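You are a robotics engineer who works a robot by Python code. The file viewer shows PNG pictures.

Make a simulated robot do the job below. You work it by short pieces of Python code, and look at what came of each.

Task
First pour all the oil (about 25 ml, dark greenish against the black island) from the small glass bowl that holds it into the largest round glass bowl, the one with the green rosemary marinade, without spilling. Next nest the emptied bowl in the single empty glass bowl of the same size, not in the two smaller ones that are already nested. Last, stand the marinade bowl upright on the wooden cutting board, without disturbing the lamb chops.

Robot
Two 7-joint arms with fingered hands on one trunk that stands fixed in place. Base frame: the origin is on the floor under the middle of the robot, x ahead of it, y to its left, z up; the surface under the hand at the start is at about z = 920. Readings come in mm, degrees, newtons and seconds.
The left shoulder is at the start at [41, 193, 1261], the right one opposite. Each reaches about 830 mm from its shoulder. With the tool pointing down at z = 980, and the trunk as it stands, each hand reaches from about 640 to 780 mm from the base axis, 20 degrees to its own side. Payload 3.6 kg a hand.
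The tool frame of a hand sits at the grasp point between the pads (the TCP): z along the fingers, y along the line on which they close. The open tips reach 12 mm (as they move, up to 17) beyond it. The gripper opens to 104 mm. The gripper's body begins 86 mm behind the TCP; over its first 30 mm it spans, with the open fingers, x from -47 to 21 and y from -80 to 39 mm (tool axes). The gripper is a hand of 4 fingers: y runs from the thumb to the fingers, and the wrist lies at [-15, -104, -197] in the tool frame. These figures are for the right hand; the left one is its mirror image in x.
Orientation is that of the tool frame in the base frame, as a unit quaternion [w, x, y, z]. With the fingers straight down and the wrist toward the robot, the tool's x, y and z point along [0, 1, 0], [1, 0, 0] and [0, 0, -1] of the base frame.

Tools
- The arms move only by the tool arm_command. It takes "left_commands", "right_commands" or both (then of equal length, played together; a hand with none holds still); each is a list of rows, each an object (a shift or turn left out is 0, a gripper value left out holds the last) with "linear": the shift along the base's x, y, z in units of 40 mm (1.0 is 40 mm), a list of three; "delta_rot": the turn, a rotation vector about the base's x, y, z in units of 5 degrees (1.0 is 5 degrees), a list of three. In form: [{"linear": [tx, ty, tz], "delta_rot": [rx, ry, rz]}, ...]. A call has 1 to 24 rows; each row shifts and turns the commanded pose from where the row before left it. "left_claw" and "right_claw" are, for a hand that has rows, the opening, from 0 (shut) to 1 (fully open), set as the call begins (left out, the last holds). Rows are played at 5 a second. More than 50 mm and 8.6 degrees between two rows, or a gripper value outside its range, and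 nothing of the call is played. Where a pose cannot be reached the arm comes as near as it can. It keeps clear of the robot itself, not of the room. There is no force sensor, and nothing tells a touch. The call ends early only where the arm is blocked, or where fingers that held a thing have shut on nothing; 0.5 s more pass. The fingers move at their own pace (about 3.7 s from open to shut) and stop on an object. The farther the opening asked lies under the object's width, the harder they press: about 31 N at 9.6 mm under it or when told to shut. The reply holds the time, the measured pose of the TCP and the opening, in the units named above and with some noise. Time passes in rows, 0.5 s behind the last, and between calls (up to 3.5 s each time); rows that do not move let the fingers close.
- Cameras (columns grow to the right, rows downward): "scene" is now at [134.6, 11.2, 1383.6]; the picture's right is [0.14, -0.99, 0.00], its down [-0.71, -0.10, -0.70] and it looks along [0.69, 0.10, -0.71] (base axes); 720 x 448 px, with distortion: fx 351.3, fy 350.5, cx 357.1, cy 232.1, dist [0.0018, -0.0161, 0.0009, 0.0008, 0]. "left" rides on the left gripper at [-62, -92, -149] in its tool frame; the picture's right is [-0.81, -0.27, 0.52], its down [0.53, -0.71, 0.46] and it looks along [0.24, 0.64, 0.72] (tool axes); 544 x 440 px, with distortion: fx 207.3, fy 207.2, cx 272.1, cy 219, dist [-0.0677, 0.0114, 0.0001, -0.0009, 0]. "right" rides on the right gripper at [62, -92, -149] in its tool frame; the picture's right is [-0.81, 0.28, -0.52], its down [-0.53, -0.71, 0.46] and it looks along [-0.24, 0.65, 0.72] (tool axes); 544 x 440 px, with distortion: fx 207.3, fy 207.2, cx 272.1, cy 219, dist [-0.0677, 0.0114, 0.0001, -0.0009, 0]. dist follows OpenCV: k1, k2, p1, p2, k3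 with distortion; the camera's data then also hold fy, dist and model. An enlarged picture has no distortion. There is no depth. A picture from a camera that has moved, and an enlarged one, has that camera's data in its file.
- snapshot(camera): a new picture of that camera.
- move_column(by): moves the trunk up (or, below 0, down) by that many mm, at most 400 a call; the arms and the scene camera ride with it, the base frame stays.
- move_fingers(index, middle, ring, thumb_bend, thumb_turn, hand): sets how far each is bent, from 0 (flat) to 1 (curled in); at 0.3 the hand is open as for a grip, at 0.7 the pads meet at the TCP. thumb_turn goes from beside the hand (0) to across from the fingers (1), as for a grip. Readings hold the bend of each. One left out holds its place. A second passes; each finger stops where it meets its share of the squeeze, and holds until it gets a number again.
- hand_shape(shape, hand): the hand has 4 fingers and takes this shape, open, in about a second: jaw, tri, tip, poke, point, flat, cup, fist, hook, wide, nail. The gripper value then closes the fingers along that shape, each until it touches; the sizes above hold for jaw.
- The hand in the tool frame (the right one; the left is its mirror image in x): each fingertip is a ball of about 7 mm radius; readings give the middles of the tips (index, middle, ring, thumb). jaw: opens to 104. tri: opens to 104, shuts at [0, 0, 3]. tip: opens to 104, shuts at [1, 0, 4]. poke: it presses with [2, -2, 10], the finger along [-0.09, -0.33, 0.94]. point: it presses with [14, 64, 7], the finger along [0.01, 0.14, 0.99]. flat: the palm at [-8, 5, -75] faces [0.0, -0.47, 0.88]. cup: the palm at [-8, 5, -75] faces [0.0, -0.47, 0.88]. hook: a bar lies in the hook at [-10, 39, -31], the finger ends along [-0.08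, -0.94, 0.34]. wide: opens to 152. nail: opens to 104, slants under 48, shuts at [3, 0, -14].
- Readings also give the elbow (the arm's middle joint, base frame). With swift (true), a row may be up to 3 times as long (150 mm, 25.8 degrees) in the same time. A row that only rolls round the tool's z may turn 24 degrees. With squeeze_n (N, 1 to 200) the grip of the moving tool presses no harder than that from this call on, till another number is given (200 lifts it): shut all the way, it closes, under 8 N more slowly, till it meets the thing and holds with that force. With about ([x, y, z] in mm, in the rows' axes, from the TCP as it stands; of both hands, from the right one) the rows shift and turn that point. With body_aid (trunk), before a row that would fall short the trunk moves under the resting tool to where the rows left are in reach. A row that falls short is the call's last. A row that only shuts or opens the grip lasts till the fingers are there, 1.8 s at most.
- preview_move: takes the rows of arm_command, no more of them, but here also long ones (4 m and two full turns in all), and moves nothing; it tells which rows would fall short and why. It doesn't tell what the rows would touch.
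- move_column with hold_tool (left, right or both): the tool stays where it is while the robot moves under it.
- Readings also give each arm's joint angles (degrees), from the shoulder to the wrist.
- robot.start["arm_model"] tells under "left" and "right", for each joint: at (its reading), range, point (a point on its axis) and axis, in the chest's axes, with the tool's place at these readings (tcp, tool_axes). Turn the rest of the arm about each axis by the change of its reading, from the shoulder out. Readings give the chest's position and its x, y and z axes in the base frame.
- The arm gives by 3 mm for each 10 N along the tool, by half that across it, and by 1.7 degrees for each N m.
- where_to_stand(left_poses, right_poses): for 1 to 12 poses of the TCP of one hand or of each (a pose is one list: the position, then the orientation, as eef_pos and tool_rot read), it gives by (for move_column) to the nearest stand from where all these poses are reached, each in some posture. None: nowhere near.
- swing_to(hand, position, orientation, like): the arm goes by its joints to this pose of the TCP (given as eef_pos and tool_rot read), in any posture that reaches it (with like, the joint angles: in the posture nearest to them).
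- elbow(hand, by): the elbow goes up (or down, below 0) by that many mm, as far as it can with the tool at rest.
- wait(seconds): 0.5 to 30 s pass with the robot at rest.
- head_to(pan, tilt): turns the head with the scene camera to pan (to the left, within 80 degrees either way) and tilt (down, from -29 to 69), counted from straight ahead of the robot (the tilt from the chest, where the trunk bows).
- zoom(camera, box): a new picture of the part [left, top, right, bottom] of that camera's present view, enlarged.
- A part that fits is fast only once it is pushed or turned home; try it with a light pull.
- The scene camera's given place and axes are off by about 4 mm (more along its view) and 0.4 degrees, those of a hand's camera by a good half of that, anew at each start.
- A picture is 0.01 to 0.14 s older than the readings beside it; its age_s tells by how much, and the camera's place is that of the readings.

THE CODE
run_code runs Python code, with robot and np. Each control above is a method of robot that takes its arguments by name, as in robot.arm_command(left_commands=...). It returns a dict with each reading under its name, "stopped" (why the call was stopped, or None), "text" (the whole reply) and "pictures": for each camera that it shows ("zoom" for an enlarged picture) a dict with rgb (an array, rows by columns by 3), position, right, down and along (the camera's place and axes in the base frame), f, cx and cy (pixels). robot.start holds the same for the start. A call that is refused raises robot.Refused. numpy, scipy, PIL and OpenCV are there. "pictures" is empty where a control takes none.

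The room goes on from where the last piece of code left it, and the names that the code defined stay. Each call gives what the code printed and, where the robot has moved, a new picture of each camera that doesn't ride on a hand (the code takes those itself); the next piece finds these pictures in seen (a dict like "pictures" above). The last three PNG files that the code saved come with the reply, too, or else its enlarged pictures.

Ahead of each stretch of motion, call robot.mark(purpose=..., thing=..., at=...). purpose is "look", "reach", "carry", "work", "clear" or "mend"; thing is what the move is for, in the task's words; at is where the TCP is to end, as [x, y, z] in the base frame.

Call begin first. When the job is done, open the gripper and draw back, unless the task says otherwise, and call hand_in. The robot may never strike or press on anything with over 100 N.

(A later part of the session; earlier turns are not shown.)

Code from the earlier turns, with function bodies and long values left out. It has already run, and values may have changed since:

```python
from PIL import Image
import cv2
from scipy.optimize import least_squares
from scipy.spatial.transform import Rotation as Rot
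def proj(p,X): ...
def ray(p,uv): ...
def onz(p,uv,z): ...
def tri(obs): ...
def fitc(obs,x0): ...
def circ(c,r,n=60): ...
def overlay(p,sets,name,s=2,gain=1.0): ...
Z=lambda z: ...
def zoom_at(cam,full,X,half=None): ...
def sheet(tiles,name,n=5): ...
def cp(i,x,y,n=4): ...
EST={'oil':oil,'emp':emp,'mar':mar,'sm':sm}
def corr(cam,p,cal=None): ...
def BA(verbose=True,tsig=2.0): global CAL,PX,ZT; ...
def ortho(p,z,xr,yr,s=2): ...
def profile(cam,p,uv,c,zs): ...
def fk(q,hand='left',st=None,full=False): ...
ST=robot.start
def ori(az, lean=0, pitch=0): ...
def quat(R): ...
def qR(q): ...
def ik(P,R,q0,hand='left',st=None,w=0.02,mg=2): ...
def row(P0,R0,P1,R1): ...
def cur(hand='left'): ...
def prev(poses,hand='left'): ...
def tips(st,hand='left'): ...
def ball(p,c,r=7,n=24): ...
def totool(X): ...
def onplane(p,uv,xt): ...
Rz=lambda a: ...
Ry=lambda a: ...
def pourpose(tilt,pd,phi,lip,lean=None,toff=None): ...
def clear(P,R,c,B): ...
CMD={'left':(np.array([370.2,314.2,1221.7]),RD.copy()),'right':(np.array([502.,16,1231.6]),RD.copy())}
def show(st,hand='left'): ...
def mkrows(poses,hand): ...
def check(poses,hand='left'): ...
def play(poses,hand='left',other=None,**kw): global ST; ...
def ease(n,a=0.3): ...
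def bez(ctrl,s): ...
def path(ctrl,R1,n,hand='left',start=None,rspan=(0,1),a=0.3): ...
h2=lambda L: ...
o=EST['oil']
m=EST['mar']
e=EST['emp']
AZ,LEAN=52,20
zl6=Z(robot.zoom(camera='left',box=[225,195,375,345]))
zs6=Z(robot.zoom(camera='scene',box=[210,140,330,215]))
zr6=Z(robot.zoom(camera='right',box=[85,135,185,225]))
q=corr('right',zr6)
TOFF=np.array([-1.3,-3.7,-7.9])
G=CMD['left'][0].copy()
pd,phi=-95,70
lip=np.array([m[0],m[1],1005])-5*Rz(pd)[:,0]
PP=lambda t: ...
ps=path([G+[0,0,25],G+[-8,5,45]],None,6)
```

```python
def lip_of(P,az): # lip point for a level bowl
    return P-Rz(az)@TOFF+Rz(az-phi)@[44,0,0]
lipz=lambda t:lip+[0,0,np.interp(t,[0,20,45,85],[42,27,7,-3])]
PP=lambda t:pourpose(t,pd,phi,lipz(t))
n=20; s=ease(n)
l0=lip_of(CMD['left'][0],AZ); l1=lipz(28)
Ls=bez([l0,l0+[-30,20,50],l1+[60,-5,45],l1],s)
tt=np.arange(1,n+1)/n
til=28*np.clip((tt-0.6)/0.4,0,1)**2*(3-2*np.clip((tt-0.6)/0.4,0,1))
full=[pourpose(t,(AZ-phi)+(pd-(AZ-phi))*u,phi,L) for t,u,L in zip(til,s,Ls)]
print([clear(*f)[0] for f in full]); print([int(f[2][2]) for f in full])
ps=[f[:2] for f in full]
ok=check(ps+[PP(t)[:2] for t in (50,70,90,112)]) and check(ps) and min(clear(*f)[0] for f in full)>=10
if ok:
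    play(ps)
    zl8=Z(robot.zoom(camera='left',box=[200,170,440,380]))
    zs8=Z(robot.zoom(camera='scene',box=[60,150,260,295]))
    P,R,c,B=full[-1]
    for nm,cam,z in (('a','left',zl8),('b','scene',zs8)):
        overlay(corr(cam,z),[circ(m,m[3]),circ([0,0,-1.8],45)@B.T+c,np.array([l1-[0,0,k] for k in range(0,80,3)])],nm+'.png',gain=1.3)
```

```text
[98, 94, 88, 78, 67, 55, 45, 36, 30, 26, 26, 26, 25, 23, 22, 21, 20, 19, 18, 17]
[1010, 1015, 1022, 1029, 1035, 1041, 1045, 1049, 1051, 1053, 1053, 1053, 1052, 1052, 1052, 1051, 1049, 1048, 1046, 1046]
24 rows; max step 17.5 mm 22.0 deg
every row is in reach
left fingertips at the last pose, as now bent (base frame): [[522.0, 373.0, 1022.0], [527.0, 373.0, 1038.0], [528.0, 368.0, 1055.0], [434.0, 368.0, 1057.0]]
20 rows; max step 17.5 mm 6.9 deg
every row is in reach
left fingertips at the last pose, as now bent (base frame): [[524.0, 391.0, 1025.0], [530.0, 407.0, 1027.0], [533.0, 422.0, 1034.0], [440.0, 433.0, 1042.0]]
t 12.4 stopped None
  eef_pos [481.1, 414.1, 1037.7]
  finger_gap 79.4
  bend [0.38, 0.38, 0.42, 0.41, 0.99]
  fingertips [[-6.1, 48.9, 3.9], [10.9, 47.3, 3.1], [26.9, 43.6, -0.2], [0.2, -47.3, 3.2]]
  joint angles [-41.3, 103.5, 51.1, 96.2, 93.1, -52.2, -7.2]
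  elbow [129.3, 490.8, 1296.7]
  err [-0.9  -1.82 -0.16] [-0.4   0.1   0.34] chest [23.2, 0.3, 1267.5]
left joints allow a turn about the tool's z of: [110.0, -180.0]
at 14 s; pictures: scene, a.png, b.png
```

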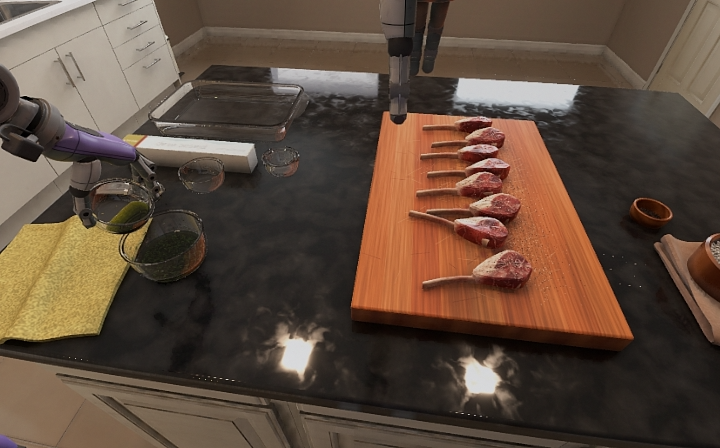

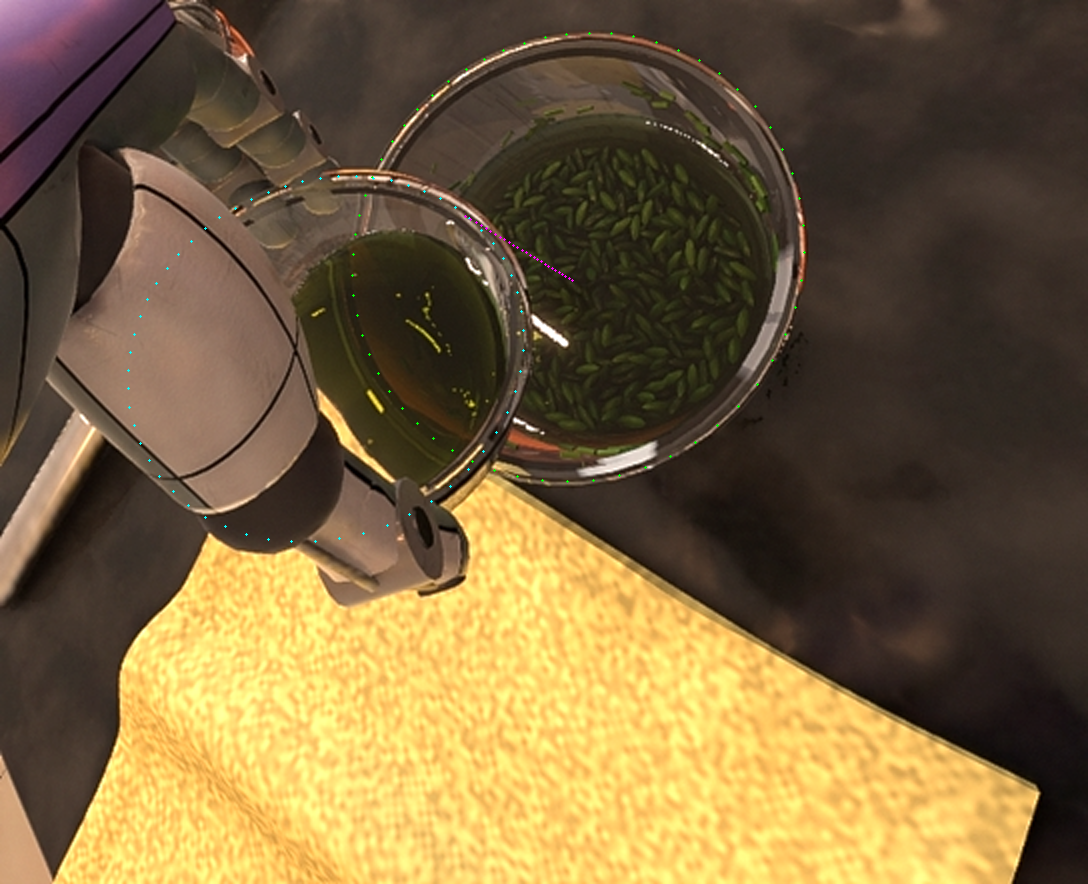

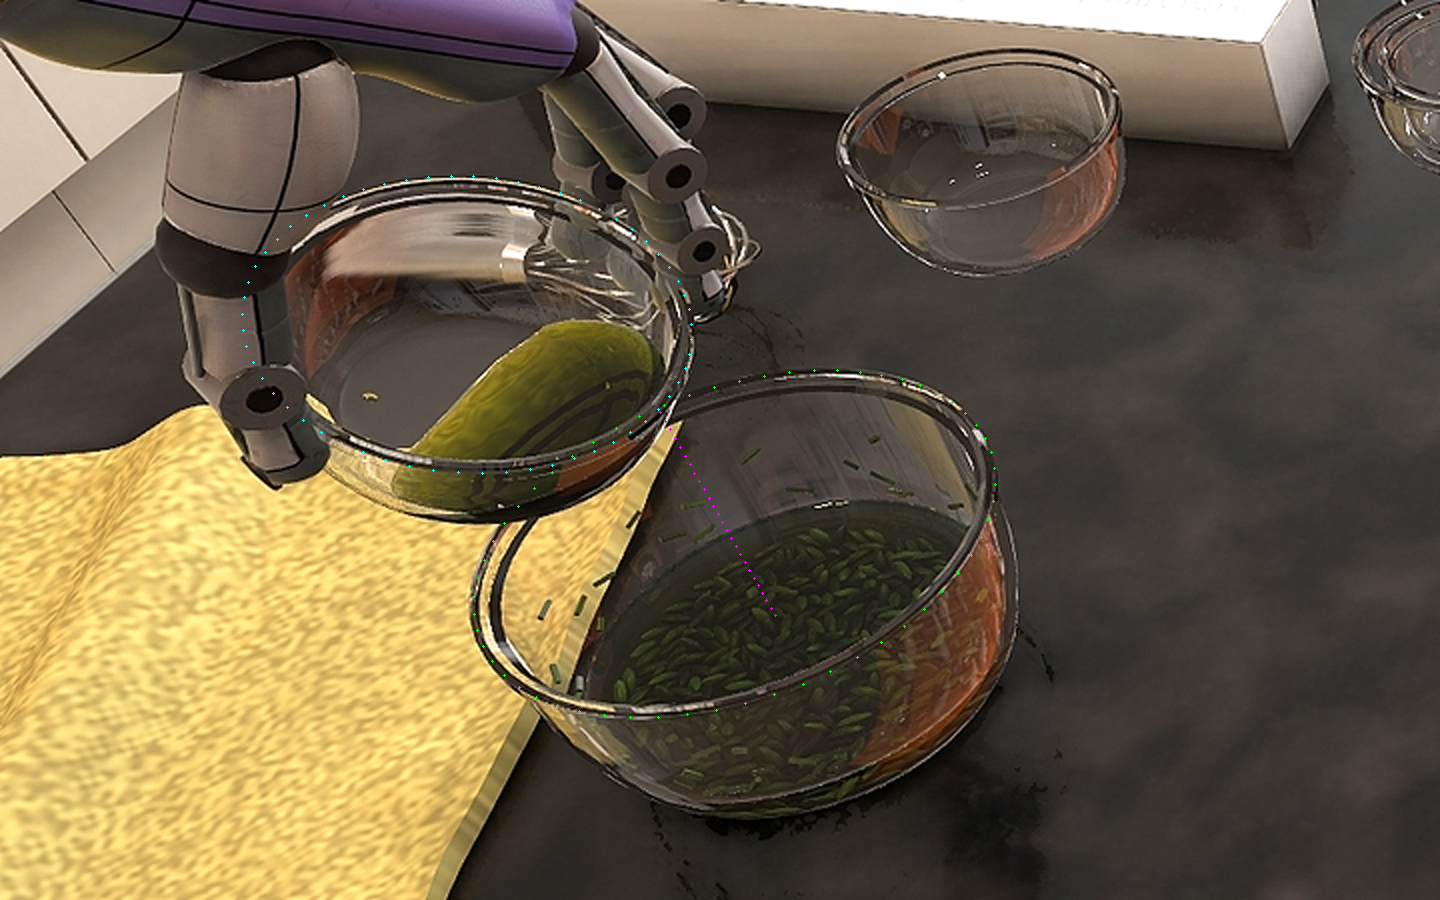

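```python
t1=28+(78-28)*ease(20,0.15); f1=[PP(t) for t in t1]
t2=78+(110-78)*ease(10,0.25); f2=[PP(t) for t in t2]
print([clear(*f) for f in f1[::3]+f2[::3]])
ps1=[f[:2] for f in f1]; ps2=[f[:2] for f in f2]
if check(ps1+ps2):
    robot.mark(purpose='work',thing='pour the oil into the marinade bowl',at=[float(v) for v in ps2[-1][0]])
    play(ps1)
    zs9=Z(robot.zoom(camera='scene',box=[60,150,260,295])); overlay(zs9,[],'a.png',gain=1.3)
    if ST['stopped'] is None and ST['left_finger_gap']>70:
        play(ps2+[ps2[-1]]*8)
    zl10=Z(robot.zoom(camera='left',box=[200,120,440,340])); overlay(zl10,[],'b.png',gain=1.2)
    zs10=Z(robot.zoom(camera='scene',box=[60,150,260,295])); overlay(zs10,[],'c.png',gain=1.3)
```

```text
[(17, 72, 132), (16, 70, 128), (14, 64, 121), (17, 61, 118), (20, 57, 115), (23, 52, 110), (26, 47, 105), (27, 46, 104), (32, 38, 97), (39, 31, 86), (41, 25, 62)]
30 rows; max step 2.8 mm 3.9 deg
every row is in reach
left fingertips at the last pose, as now bent (base frame): [[522.0, 374.0, 1022.0], [527.0, 374.0, 1038.0], [528.0, 370.0, 1055.0], [433.0, 370.0, 1058.0]]
t 18.0 stopped None
  eef_pos [478.8, 391.1, 1041.9]
  finger_gap 79.2
  bend [0.38, 0.38, 0.42, 0.41, 0.99]
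  fingertips [[-6.1, 48.9, 3.9], [10.9, 47.3, 3.1], [26.9, 43.6, -0.2], [0.2, -47.3, 3.2]]
  joint angles [-44.5, 126.9, 40.4, 116.3, 42.4, -81.4, 35.3]
  elbow [231.8, 430.2, 1336.4]
  err [-1.14 -1.27 -0.28] [0.06 0.   0.19] chest [23.2, 0.3, 1267.5]
left joints allow a turn about the tool's z of: [110.0, -60.0]
t 23.4 stopped None
  eef_pos [477.8, 367.7, 1042.8]
  finger_gap 79.2
  bend [0.38, 0.38, 0.42, 0.41, 0.99]
  fingertips [[-6.1, 48.9, 3.9], [10.9, 47.3, 3.1], [26.9, 43.6, -0.2], [0.2, -47.3, 3.2]]
  joint angles [-59.7, 146.7, 37.4, 110.2, 32.2, -108.7, 40.8]
  elbow [308.9, 351.4, 1299.1]
  err [-0.15 -1.93 -0.4 ] [ 0.2  -0.06  0.21] chest [23.2, 0.2, 1267.6]
left joints allow a turn about the tool's z of: [70.0, -10.0]
at 24 s; pictures: scene, a.png, b.png, c.png
```

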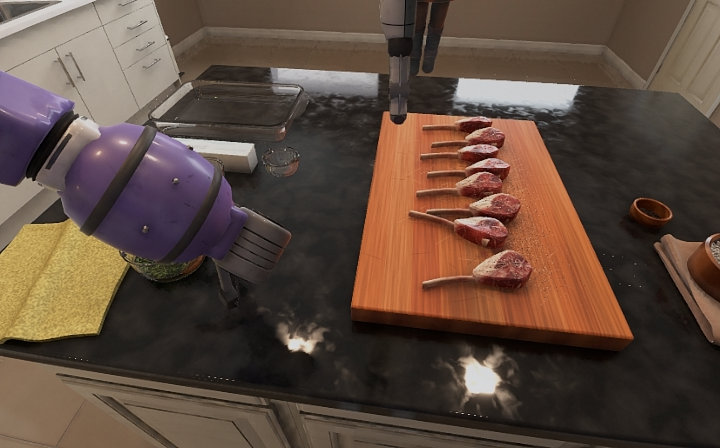

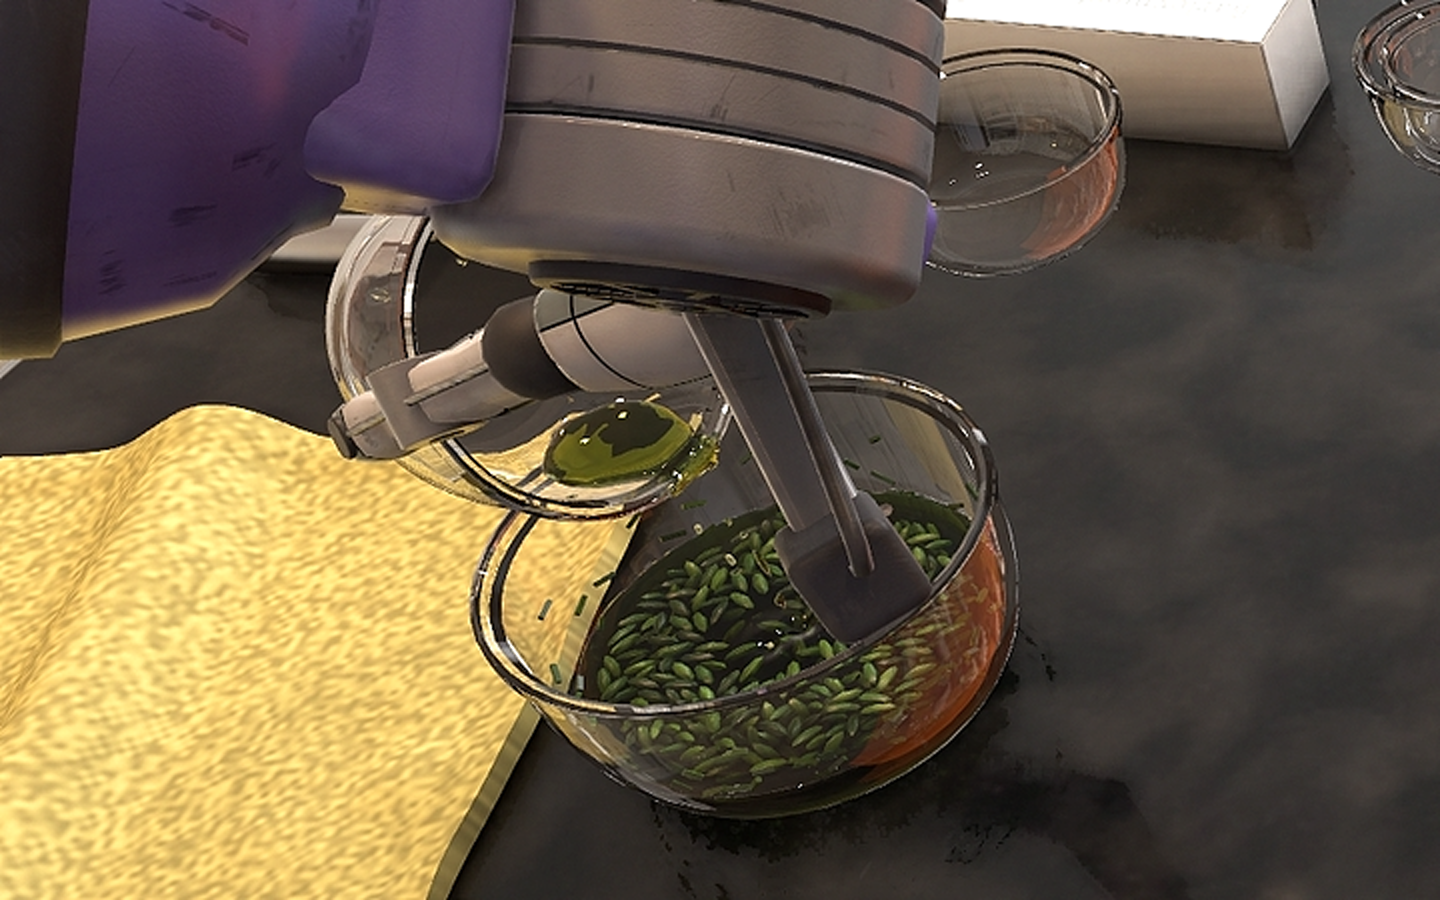

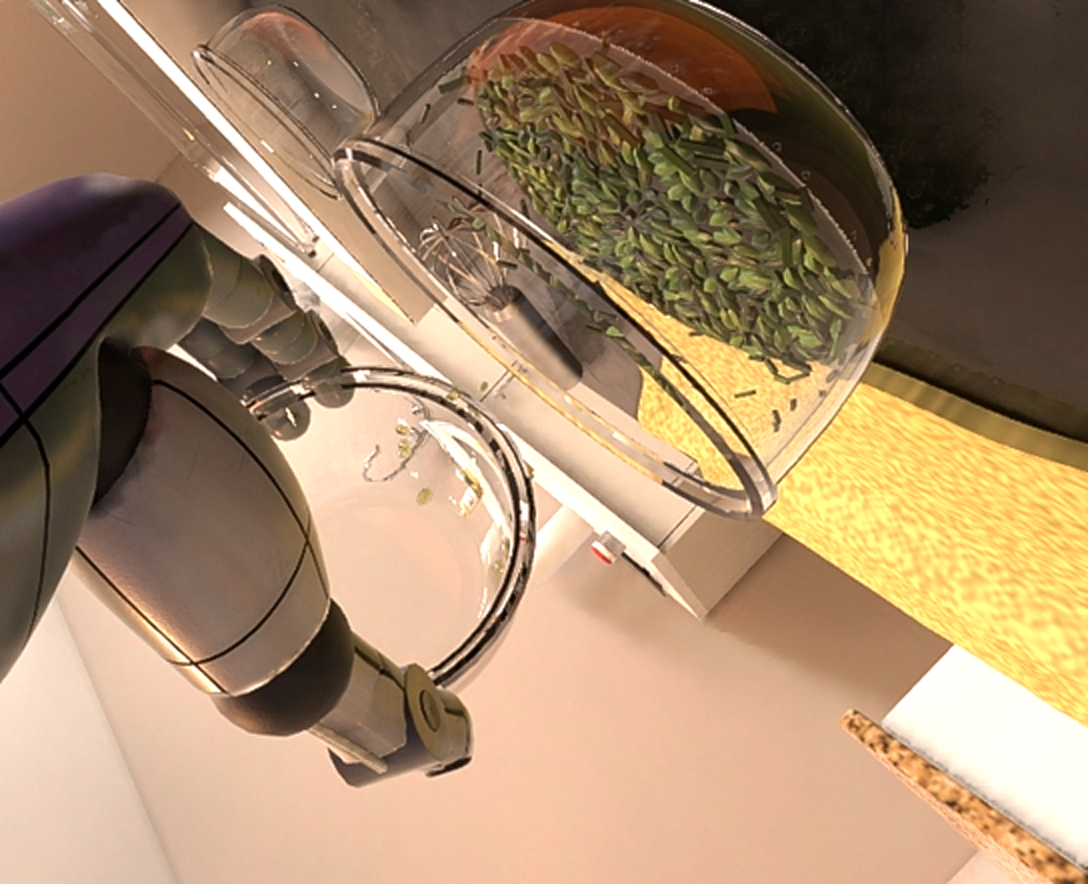

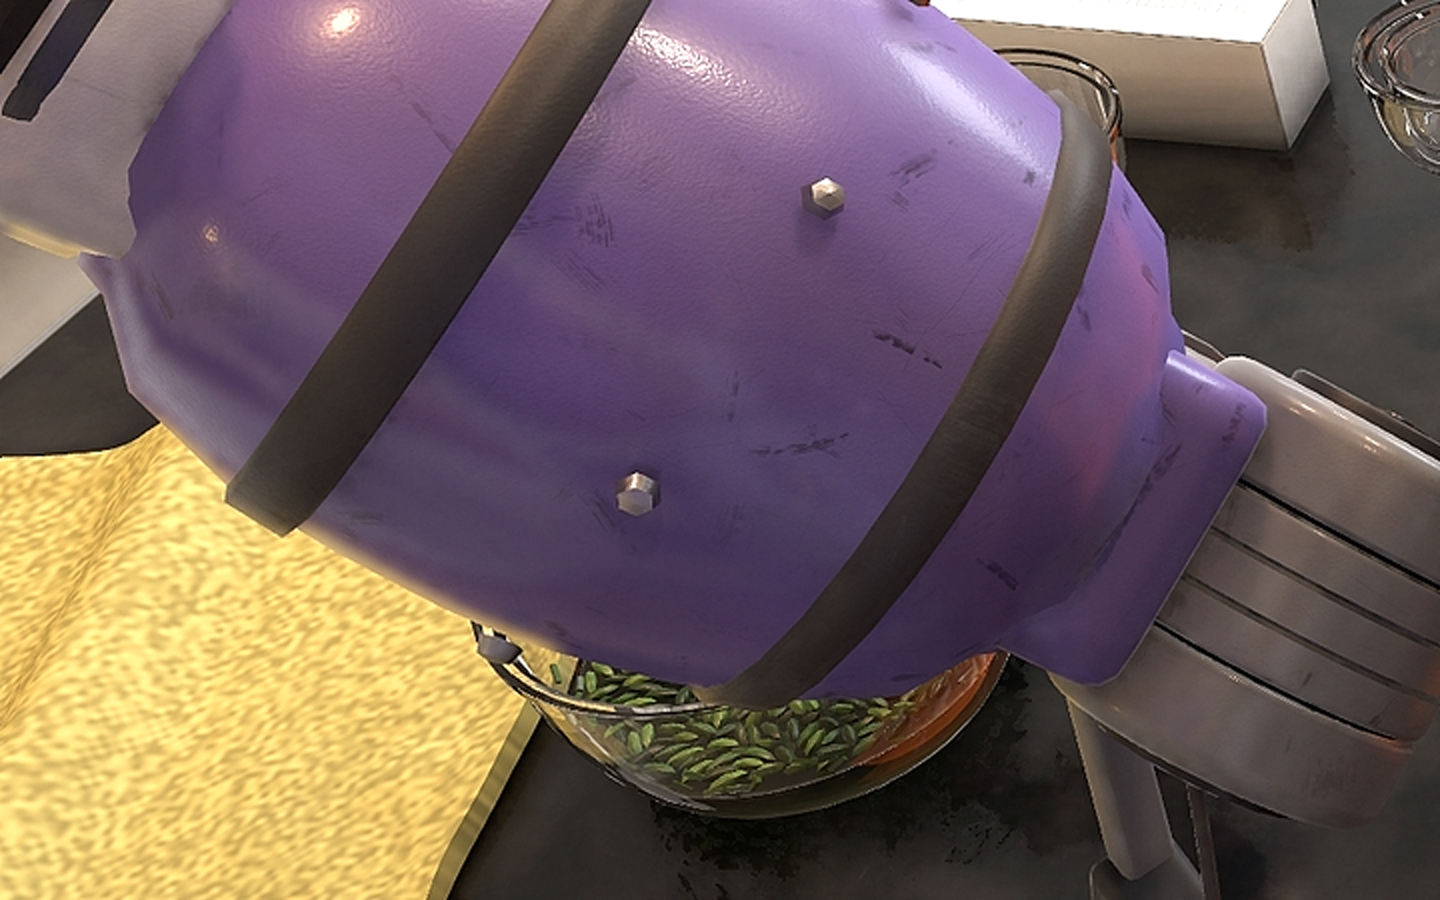

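```python
zl11=Z(robot.zoom(camera='left',box=[235,195,335,300])); overlay(zl11,[],'a.png')
ST=robot.wait(seconds=3); show(ST)
zl12=Z(robot.zoom(camera='left',box=[235,195,335,300])); overlay(zl12,[],'b.png')
```

```text
t 27.4 stopped None
  eef_pos [477.8, 367.7, 1042.8]
  finger_gap 79.2
  bend [0.38, 0.38, 0.42, 0.41, 0.99]
  fingertips [[-6.1, 48.9, 3.9], [10.9, 47.3, 3.1], [26.9, 43.6, -0.2], [0.2, -47.3, 3.2]]
  joint angles [-59.7, 146.7, 37.4, 110.2, 32.2, -108.7, 40.8]
  elbow [308.9, 351.4, 1299.1]
  err [-0.15 -1.93 -0.4 ] [ 0.2  -0.06  0.21] chest [23.2, 0.2, 1267.6]
at 27 s; pictures: scene, a.png, b.png
```

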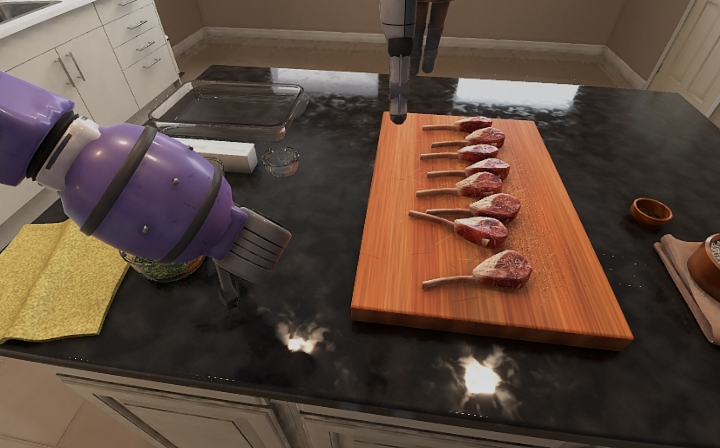

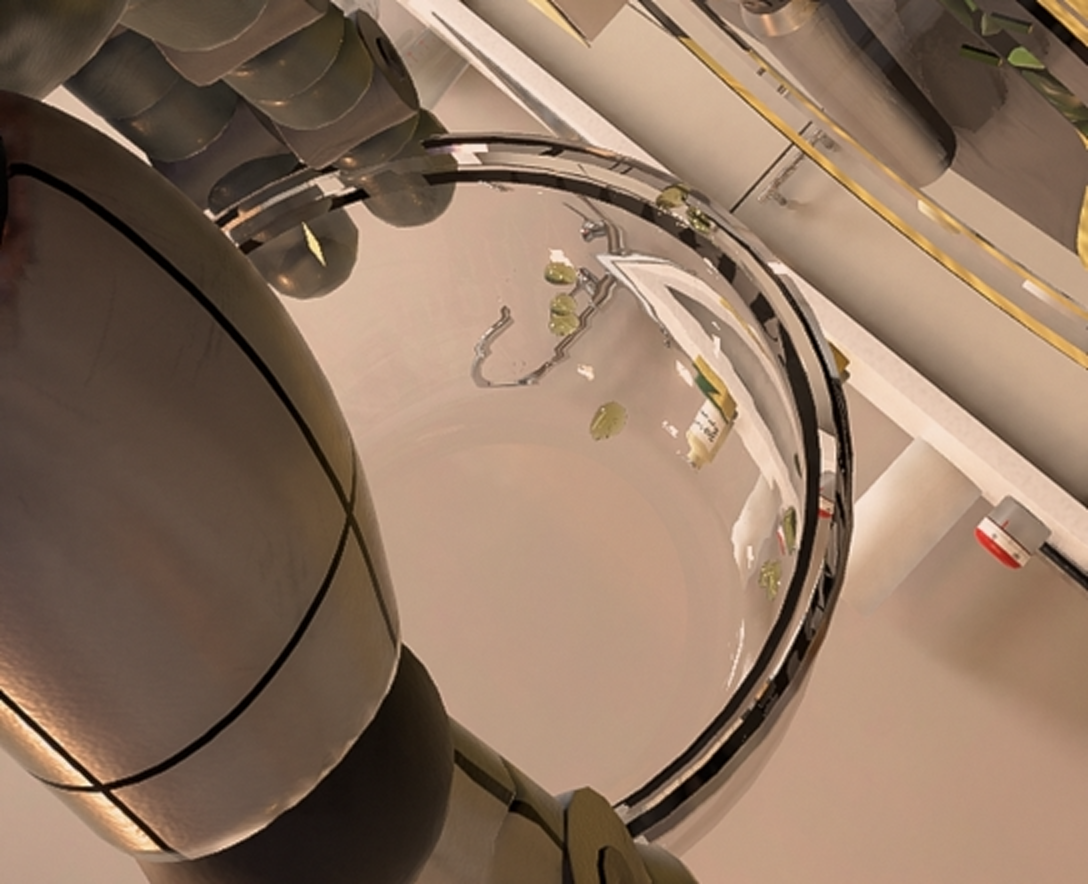

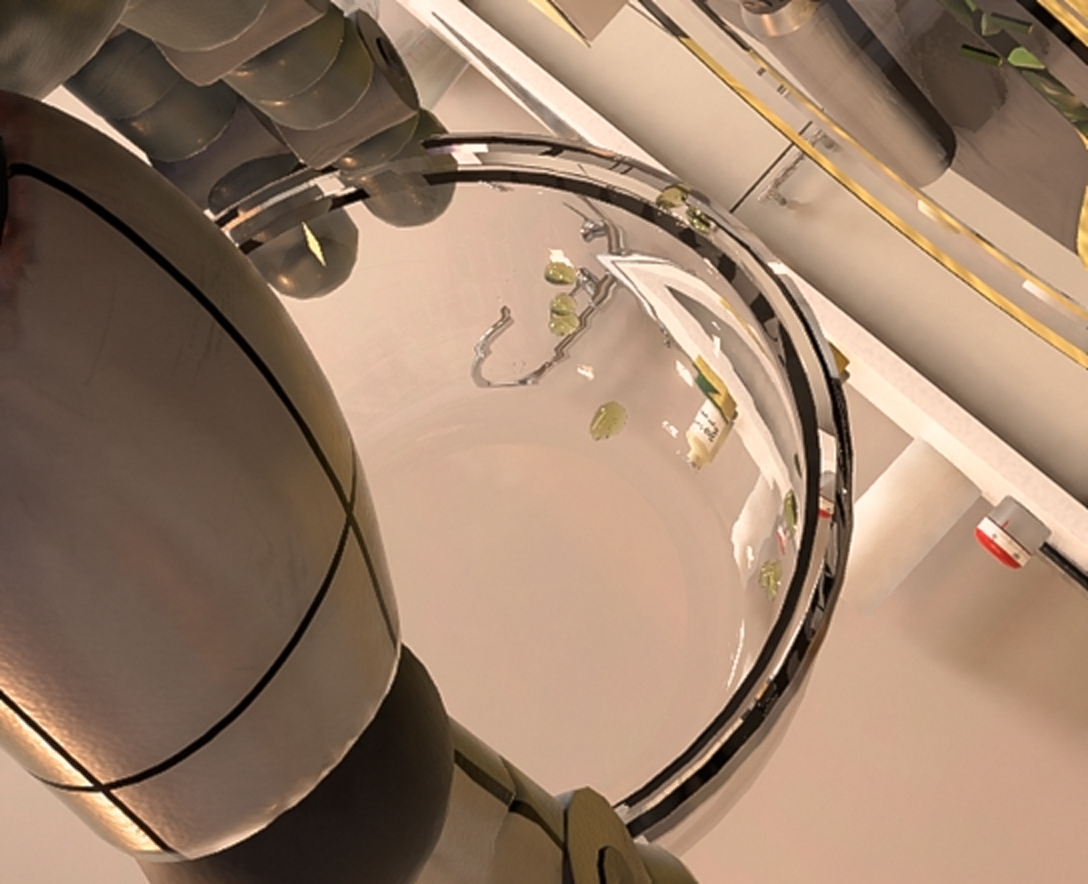

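```python
AZN=54
Ntop=np.array([e[0],e[1],e[2]+1.8])+Rz(AZN)@TOFF   # TCP if both rims coincided
t3=110+(20-110)*ease(15,0.2); f3=[PP(t) for t in t3]
n=18; s=ease(n,0.25); tt=np.arange(1,n+1)/n
l0=lipz(20); l1=lip_of(Ntop+[0,0,52],AZN)
Ls=bez([l0,l0+[30,0,30],l1+[-30,0,45],l1],s)
u=np.clip(tt/0.4,0,1); til=20*(1-u*u*(3-2*u))
f4=[pourpose(t,pd+((AZN-phi)-pd)*v,phi,L) for t,v,L in zip(til,s,Ls)]
print([clear(*f)[0] for f in f3+f4]); print([f[2].round(0).tolist() for f in f4])
ps3=[f[:2] for f in f3]; ps4=[f[:2] for f in f4]
if check(ps3+ps4+[(Ntop+[0,0,20],ori(AZN,LEAN))]) and min(clear(*f)[0] for f in f3+f4)>=10:
    robot.mark(purpose='work',thing='tilt the emptied bowl back over the marinade bowl',at=[float(v) for v in ps3[-1][0]])
    play(ps3)
    if ST['stopped'] is None:
        robot.mark(purpose='carry',thing='emptied bowl, into the empty glass bowl of the same size',at=[float(v) for v in Ntop+[0,0,22]])
        play(ps4)
    zl13=Z(robot.zoom(camera='left',box=[215,195,365,345]))
    zs13=Z(robot.zoom(camera='scene',box=[135,120,255,200]))
    zr13=Z(robot.zoom(camera='right',box=[10,80,130,180]))
    P,R,c,B=f4[-1]
    for nm,cam,z in (('a','left',zl13),('b','scene',zs13),('c','right',zr13)):
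        overlay(corr(cam,z),[circ(e,e[3]),circ([0,0,-1.8],45)@B.T+c],nm+'.png',gain=1.3)
```

```text
[41, 39, 36, 32, 28, 25, 23, 20, 17, 15, 15, 16, 18, 18, 19, 20, 22, 22, 23, 24, 24, 25, 28, 34, 42, 50, 60, 71, 82, 92, 99, 104, 105]
[[486.0, 418.0, 1048.0], [492.0, 419.0, 1051.0], [501.0, 420.0, 1053.0], [514.0, 422.0, 1053.0], [527.0, 423.0, 1053.0], [540.0, 423.0, 1052.0], [554.0, 424.0, 1052.0], [568.0, 424.0, 1052.0], [582.0, 423.0, 1052.0], [596.0, 422.0, 1051.0], [611.0, 421.0, 1049.0], [625.0, 420.0, 1046.0], [640.0, 418.0, 1043.0], [655.0, 416.0, 1038.0], [668.0, 414.0, 1031.0], [679.0, 412.0, 1024.0], [684.0, 410.0, 1018.0], [686.0, 409.0, 1016.0]]
34 rows; max step 32.0 mm 7.0 deg
every row is in reach
left fingertips at the last pose, as now bent (base frame): [[722.0, 441.0, 974.0], [709.0, 449.0, 968.0], [693.0, 455.0, 966.0], [661.0, 366.0, 973.0]]
t 30.9 stopped None
  eef_pos [483.5, 416.0, 1039.7]
  finger_gap 79.9
  bend [0.37, 0.38, 0.42, 0.41, 0.99]
  fingertips [[-6.6, 49.5, 5.3], [10.9, 47.3, 3.1], [26.9, 43.6, -0.2], [0.2, -47.3, 3.2]]
  joint angles [-42.8, 103.0, 51.8, 90.6, 105.7, -51.2, -16.6]
  elbow [131.7, 490.6, 1289.2]
  err [ 1.39 -1.23  1.11] [-0.1  -0.22  0.02] chest [23.2, 0.2, 1267.6]
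left joints allow a turn about the tool's z of: [80.0, -180.0]
t 34.9 stopped None
  eef_pos [690.0, 404.4, 1007.0]
  finger_gap 78.9
  bend [0.38, 0.39, 0.42, 0.42, 0.99]
  fingertips [[-5.9, 47.9, 3.9], [10.9, 47.3, 3.1], [26.9, 43.6, -0.2], [0.2, -47.3, 3.2]]
  joint angles [-55.4, 144.6, 31.4, 57.9, 88.6, -31.5, 96.6]
  elbow [297.5, 361.8, 1313.5]
  err [ 1.95 -1.79 -0.7 ] [ 0.02 -0.1   0.17] chest [23.2, 0.3, 1267.4]
left joints allow a turn about the tool's z of: [30.0, -20.0]
at 35 s; pictures: scene, a.png, b.png, c.png
```

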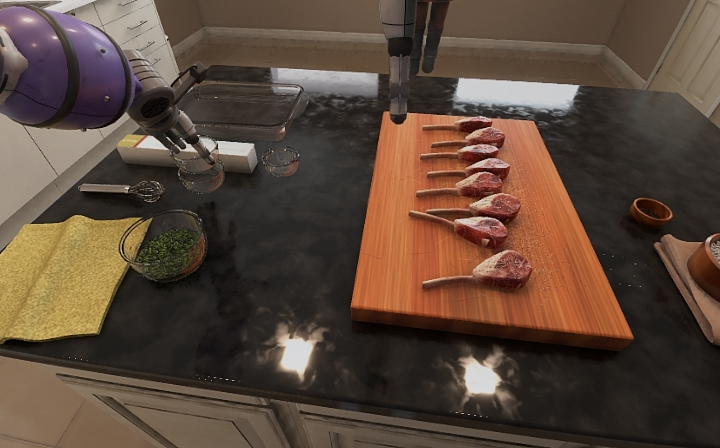

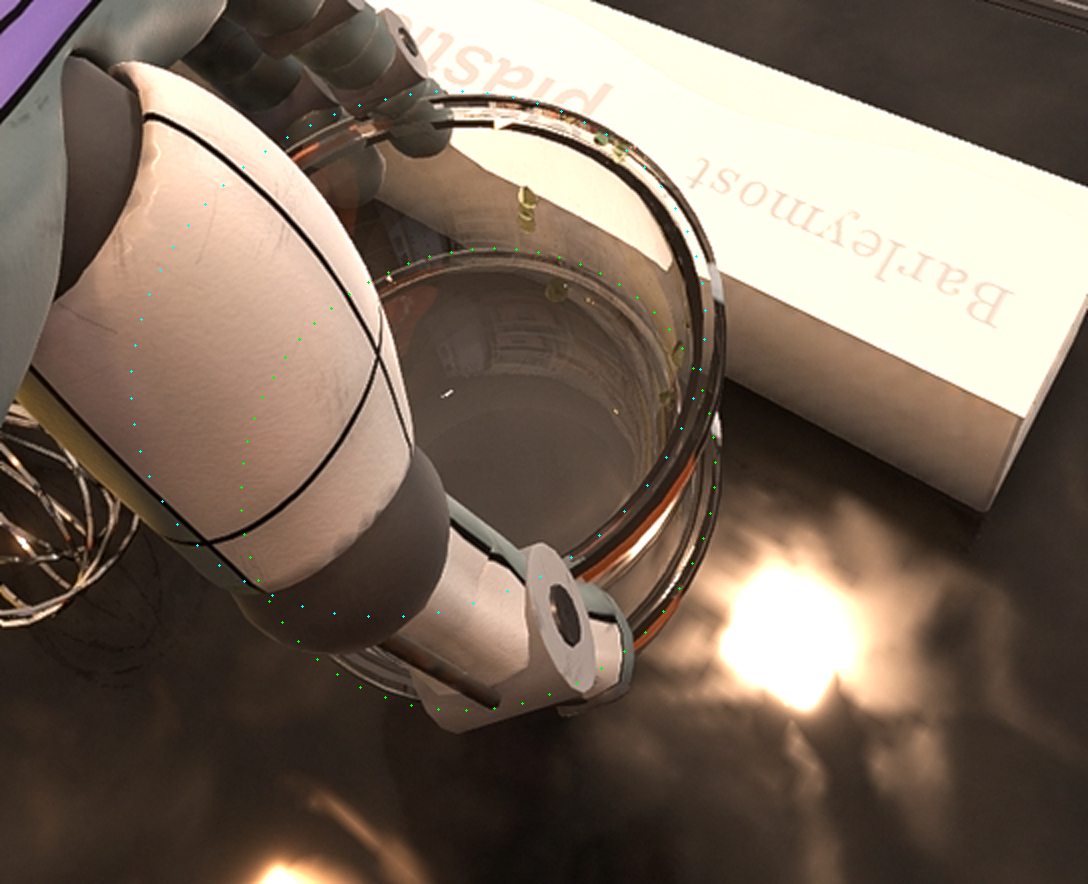

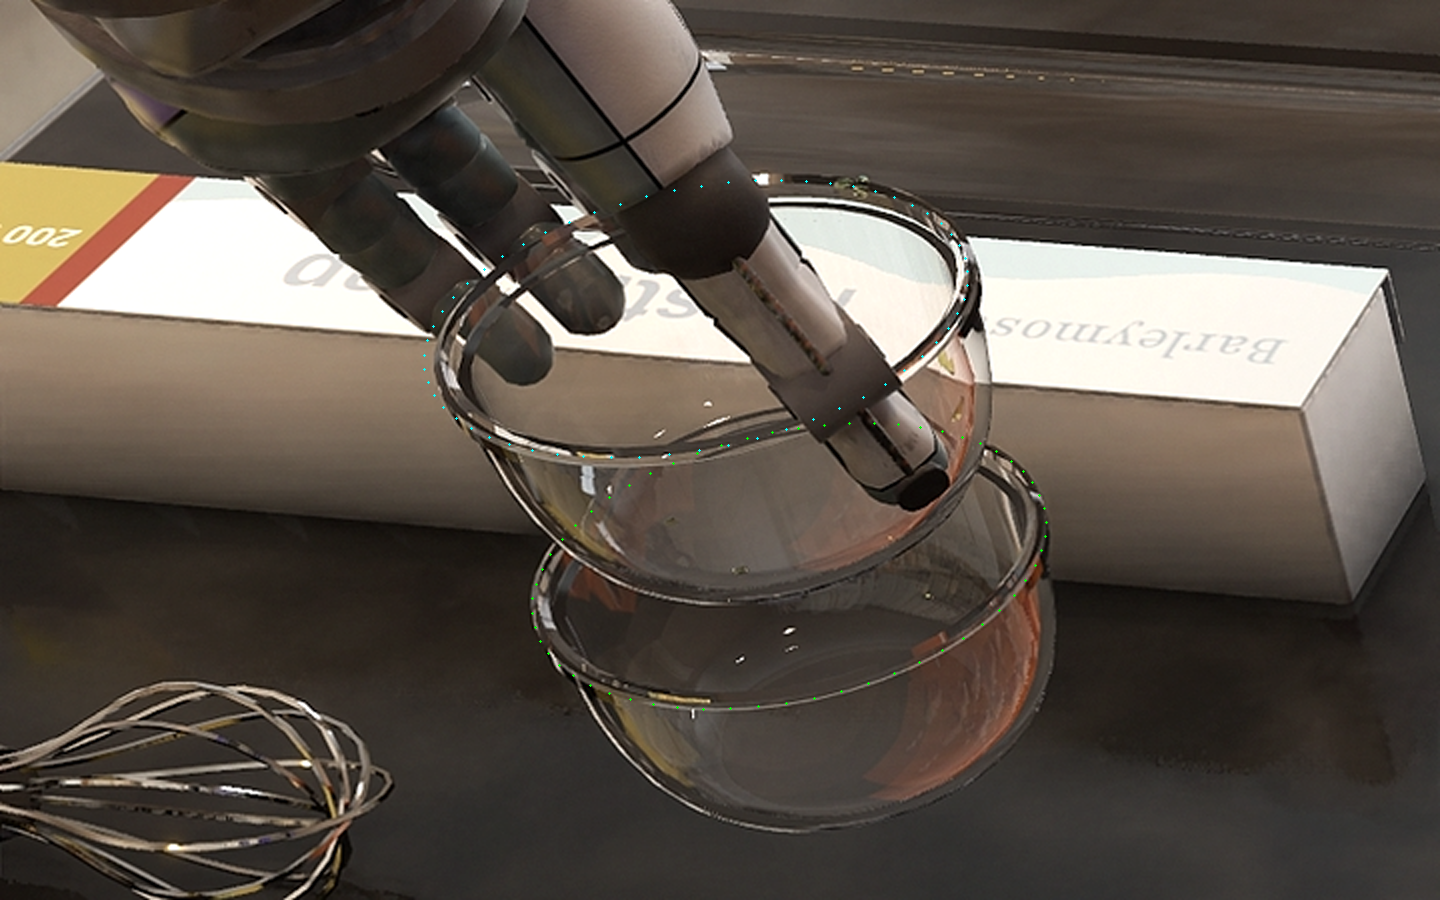

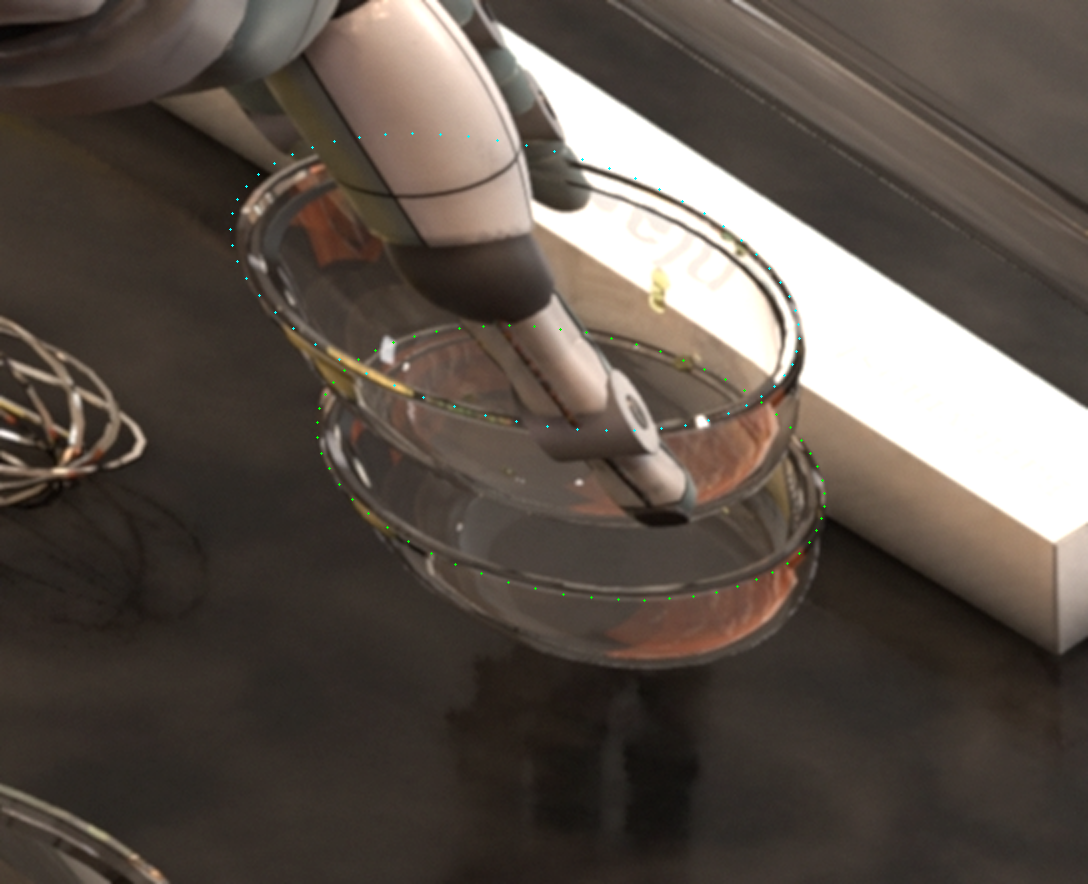

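```python
def fitrim(obs,c0,r,b=1.8,tilt=False):
    def res(x):
        Rm=Rot.from_rotvec(np.radians([x[3],x[4],0])).as_matrix() if tilt else np.eye(3)
        out=[]
        for cam,p,uv in obs:
            q=corr(cam,p); d=ray(q,uv)@Rm; o_=(q['position']-x[:3])@Rm
            X=o_+d*(-o_[2]/d[:,2])[:,None]; n=np.linalg.norm(X[:,:2],axis=1); dr=np.sum(d[:,:2]*X[:,:2],1)/n
            out.append((n-(r-b))*np.abs(d[:,2])/np.hypot(dr,d[:,2])-b)
        return np.concatenate(out)
    s=least_squares(res,np.r_[c0[:3],0,0] if tilt else np.array(c0[:3],float)); return s.x,np.sqrt(np.mean(s.fun**2))
up=[('left',zl13,h2([(290,148),(350,116),(450,96),(520,97),(590,119),(650,160),(695,220),(720,285),(726,350),(715,420)])),
('scene',zs13,h2([(434,360),(445,320),(490,270),(590,216),(770,173),(850,176),(920,195),(965,232),(979,280),(955,337),(915,378),(760,447),(690,462),(610,467),(530,457),(470,432),(442,398)])),
('right',zr13,h2([(238,235),(255,188),(310,154),(600,166),(680,201),(750,247),(795,305),(803,350),(780,400),(720,428),(500,427),(400,399),(310,350),(258,293)]))]
lo=[('left',zl13,h2([(390,272),(450,253),(510,251),(722,470),(712,540),(685,600),(645,643),(410,697),(360,678),(332,658)])),
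('scene',zs13,h2([(530,605),(540,568),(555,545),(995,447),(1030,478),(1048,525),(1030,580),(980,630),(900,673),(820,698),(740,710),(660,705),(590,686),(545,650)])),
('right',zr13,h2([(320,430),(328,396),(800,438),(824,495),(810,545),(760,582),(680,599),(590,597),(500,579),(420,548),(350,495)]))]
cu,eu=fitrim(up,c,45.1); cl,el=fitrim(lo,e,45.1); print(cu,eu,cl,el,fitrim(up,c,45.1,tilt=True),fitrim(lo,e,45.1,tilt=True))
d=cl+[0,0,26]-cu; print(d)
if np.linalg.norm(d[:2])<5 and -29<d[2]<-22:
    CMD['left']=(np.array(ST['left_eef_pos']),CMD['left'][1]); P=CMD['left'][0]
    ps=path([P+[d[0],d[1],-6],P+[d[0],d[1],-12],P+d],None,7)
    if check(ps):
        play(ps)
        zl14=Z(robot.zoom(camera='left',box=[215,195,365,345]))
        zs14=Z(robot.zoom(camera='scene',box=[135,120,255,200]))
        for nm,cam,z in (('a','left',zl14),('b','scene',zs14)):
            overlay(corr(cam,z),[circ(cl,45),circ(cl+[0,0,26],45)],nm+'.png',gain=1.3)
```

```text
[ 684.39  406.04 1014.83] 0.5405984848563702 [686.24 408.92 961.88] 0.5878681823637968 (array([ 684.15,  405.93, 1015.  ,   -0.77,   -0.86]), np.float64(0.4392403429475127)) (array([686.29, 409.01, 961.47,  -0.21,   1.09]), np.float64(0.5257233213171805))
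[  1.85   2.88 -26.95]
7 rows; max step 5.0 mm 0.0 deg
every row is in reach
left fingertips at the last pose, as now bent (base frame): [[724.0, 443.0, 978.0], [711.0, 452.0, 973.0], [695.0, 458.0, 971.0], [663.0, 369.0, 977.0]]
t 36.6 stopped None
  eef_pos [690.2, 408.5, 979.0]
  finger_gap 78.9
  bend [0.38, 0.39, 0.42, 0.42, 0.99]
  fingertips [[-5.9, 47.9, 3.9], [10.9, 47.3, 3.1], [26.9, 43.6, -0.2], [0.2, -47.3, 3.2]]
  joint angles [-59.7, 145.4, 31.7, 54.8, 88.3, -29.0, 97.1]
  elbow [309.3, 355.8, 1294.8]
  err [-1.65  1.22 -1.05] [ 0.02 -0.1   0.17] chest [23.3, 0.2, 1267.4]
left joints allow a turn about the tool's z of: [20.0, -10.0]
at 37 s; pictures: scene, a.png, b.png
```

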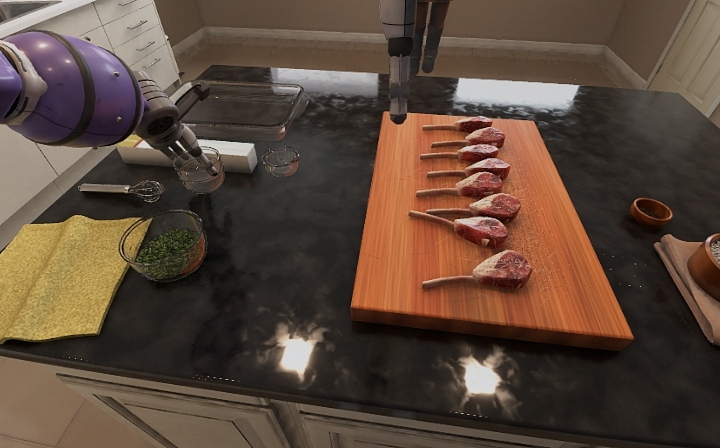

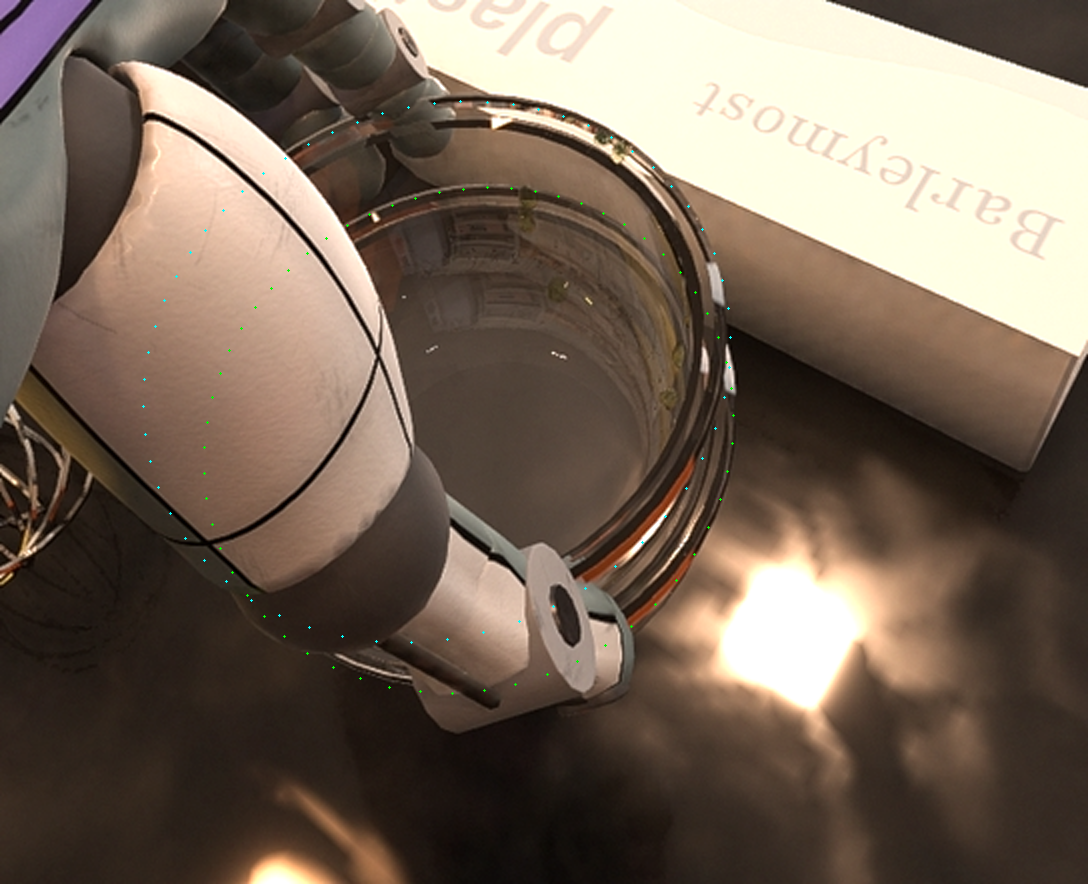

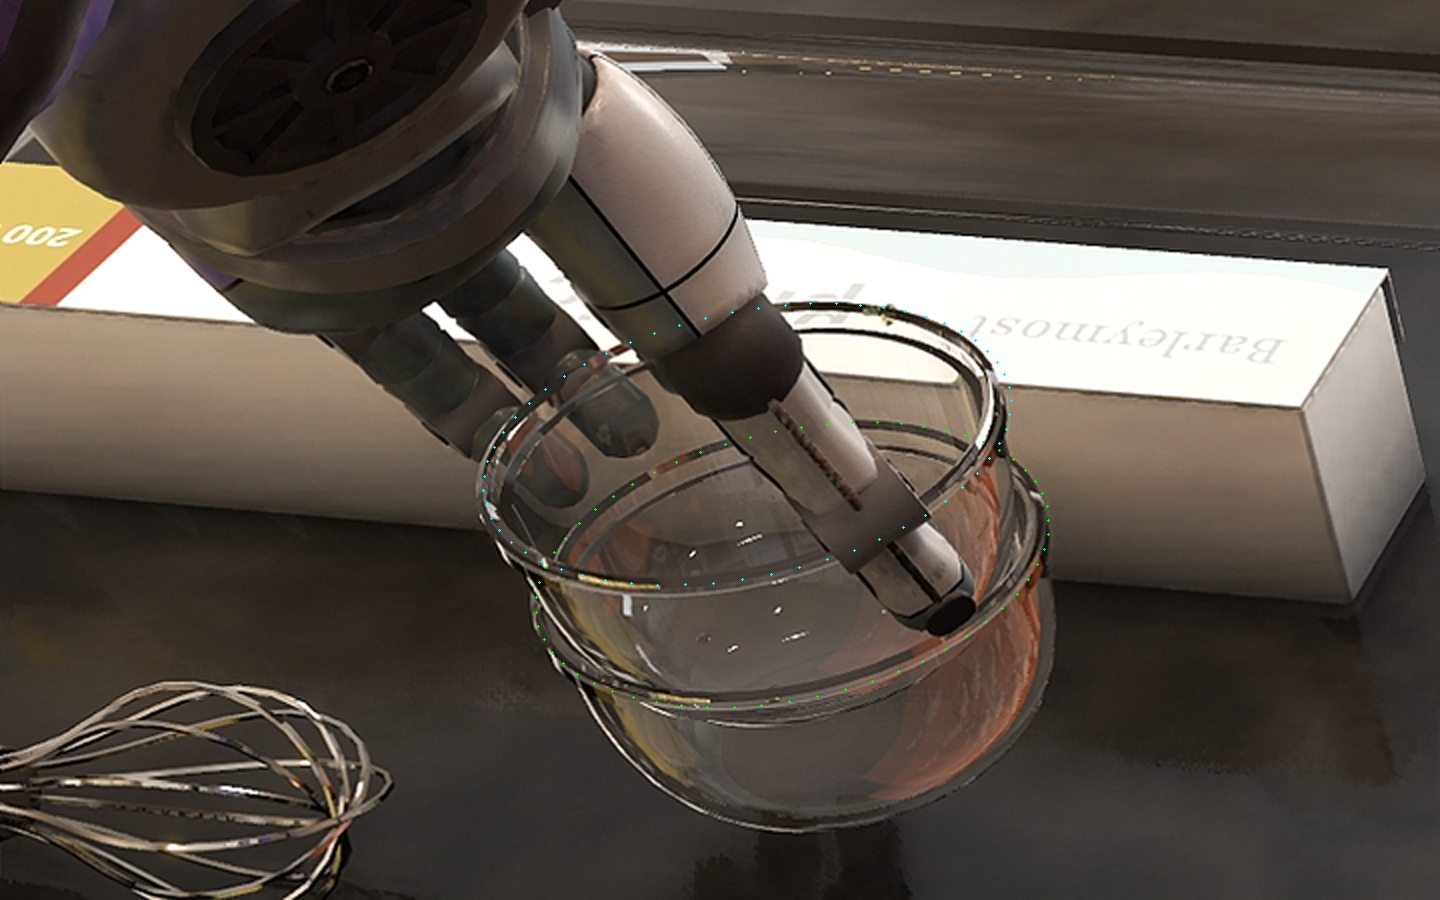

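```python
def shift(a,b,box):
    x0,y0,x1,y1=[v//2 for v in box]
    A=cv2.GaussianBlur(cv2.cvtColor(a['rgb'],cv2.COLOR_RGB2GRAY).astype(np.float32),(0,0),1); Bm=cv2.GaussianBlur(cv2.cvtColor(b['rgb'],cv2.COLOR_RGB2GRAY).astype(np.float32),(0,0),1)
    W=np.array([[1,0,x0],[0,1,y0]],np.float32)
    cc,W=cv2.findTransformECC(A[y0:y1,x0:x1],Bm,W,cv2.MOTION_TRANSLATION); return (W[:,2]-[x0,y0]).round(2),round(cc,2)
print(shift(zs13,zs14,(900,700,1060,820)),shift(zs13,zs14,(610,740,760,840)))
print(shift(zl13,zl14,(690,250,740,320)),shift(zl13,zl14,(590,480,680,570)))
zs15=Z(robot.zoom(camera='scene',box=[170,140,232,198]))
zr15=Z(robot.zoom(camera='right',box=[25,95,115,165]))
overlay(zr15,[],'a.png',gain=1.4)
```

```text
(array([ 0.08, -0.23]), 1.0) (array([-0.39, -0.29]), 0.99)
(array([0.39, 0.88]), 0.67) (array([-0.5 , -0.09]), 0.92)
at 37 s; pictures: a.png
```

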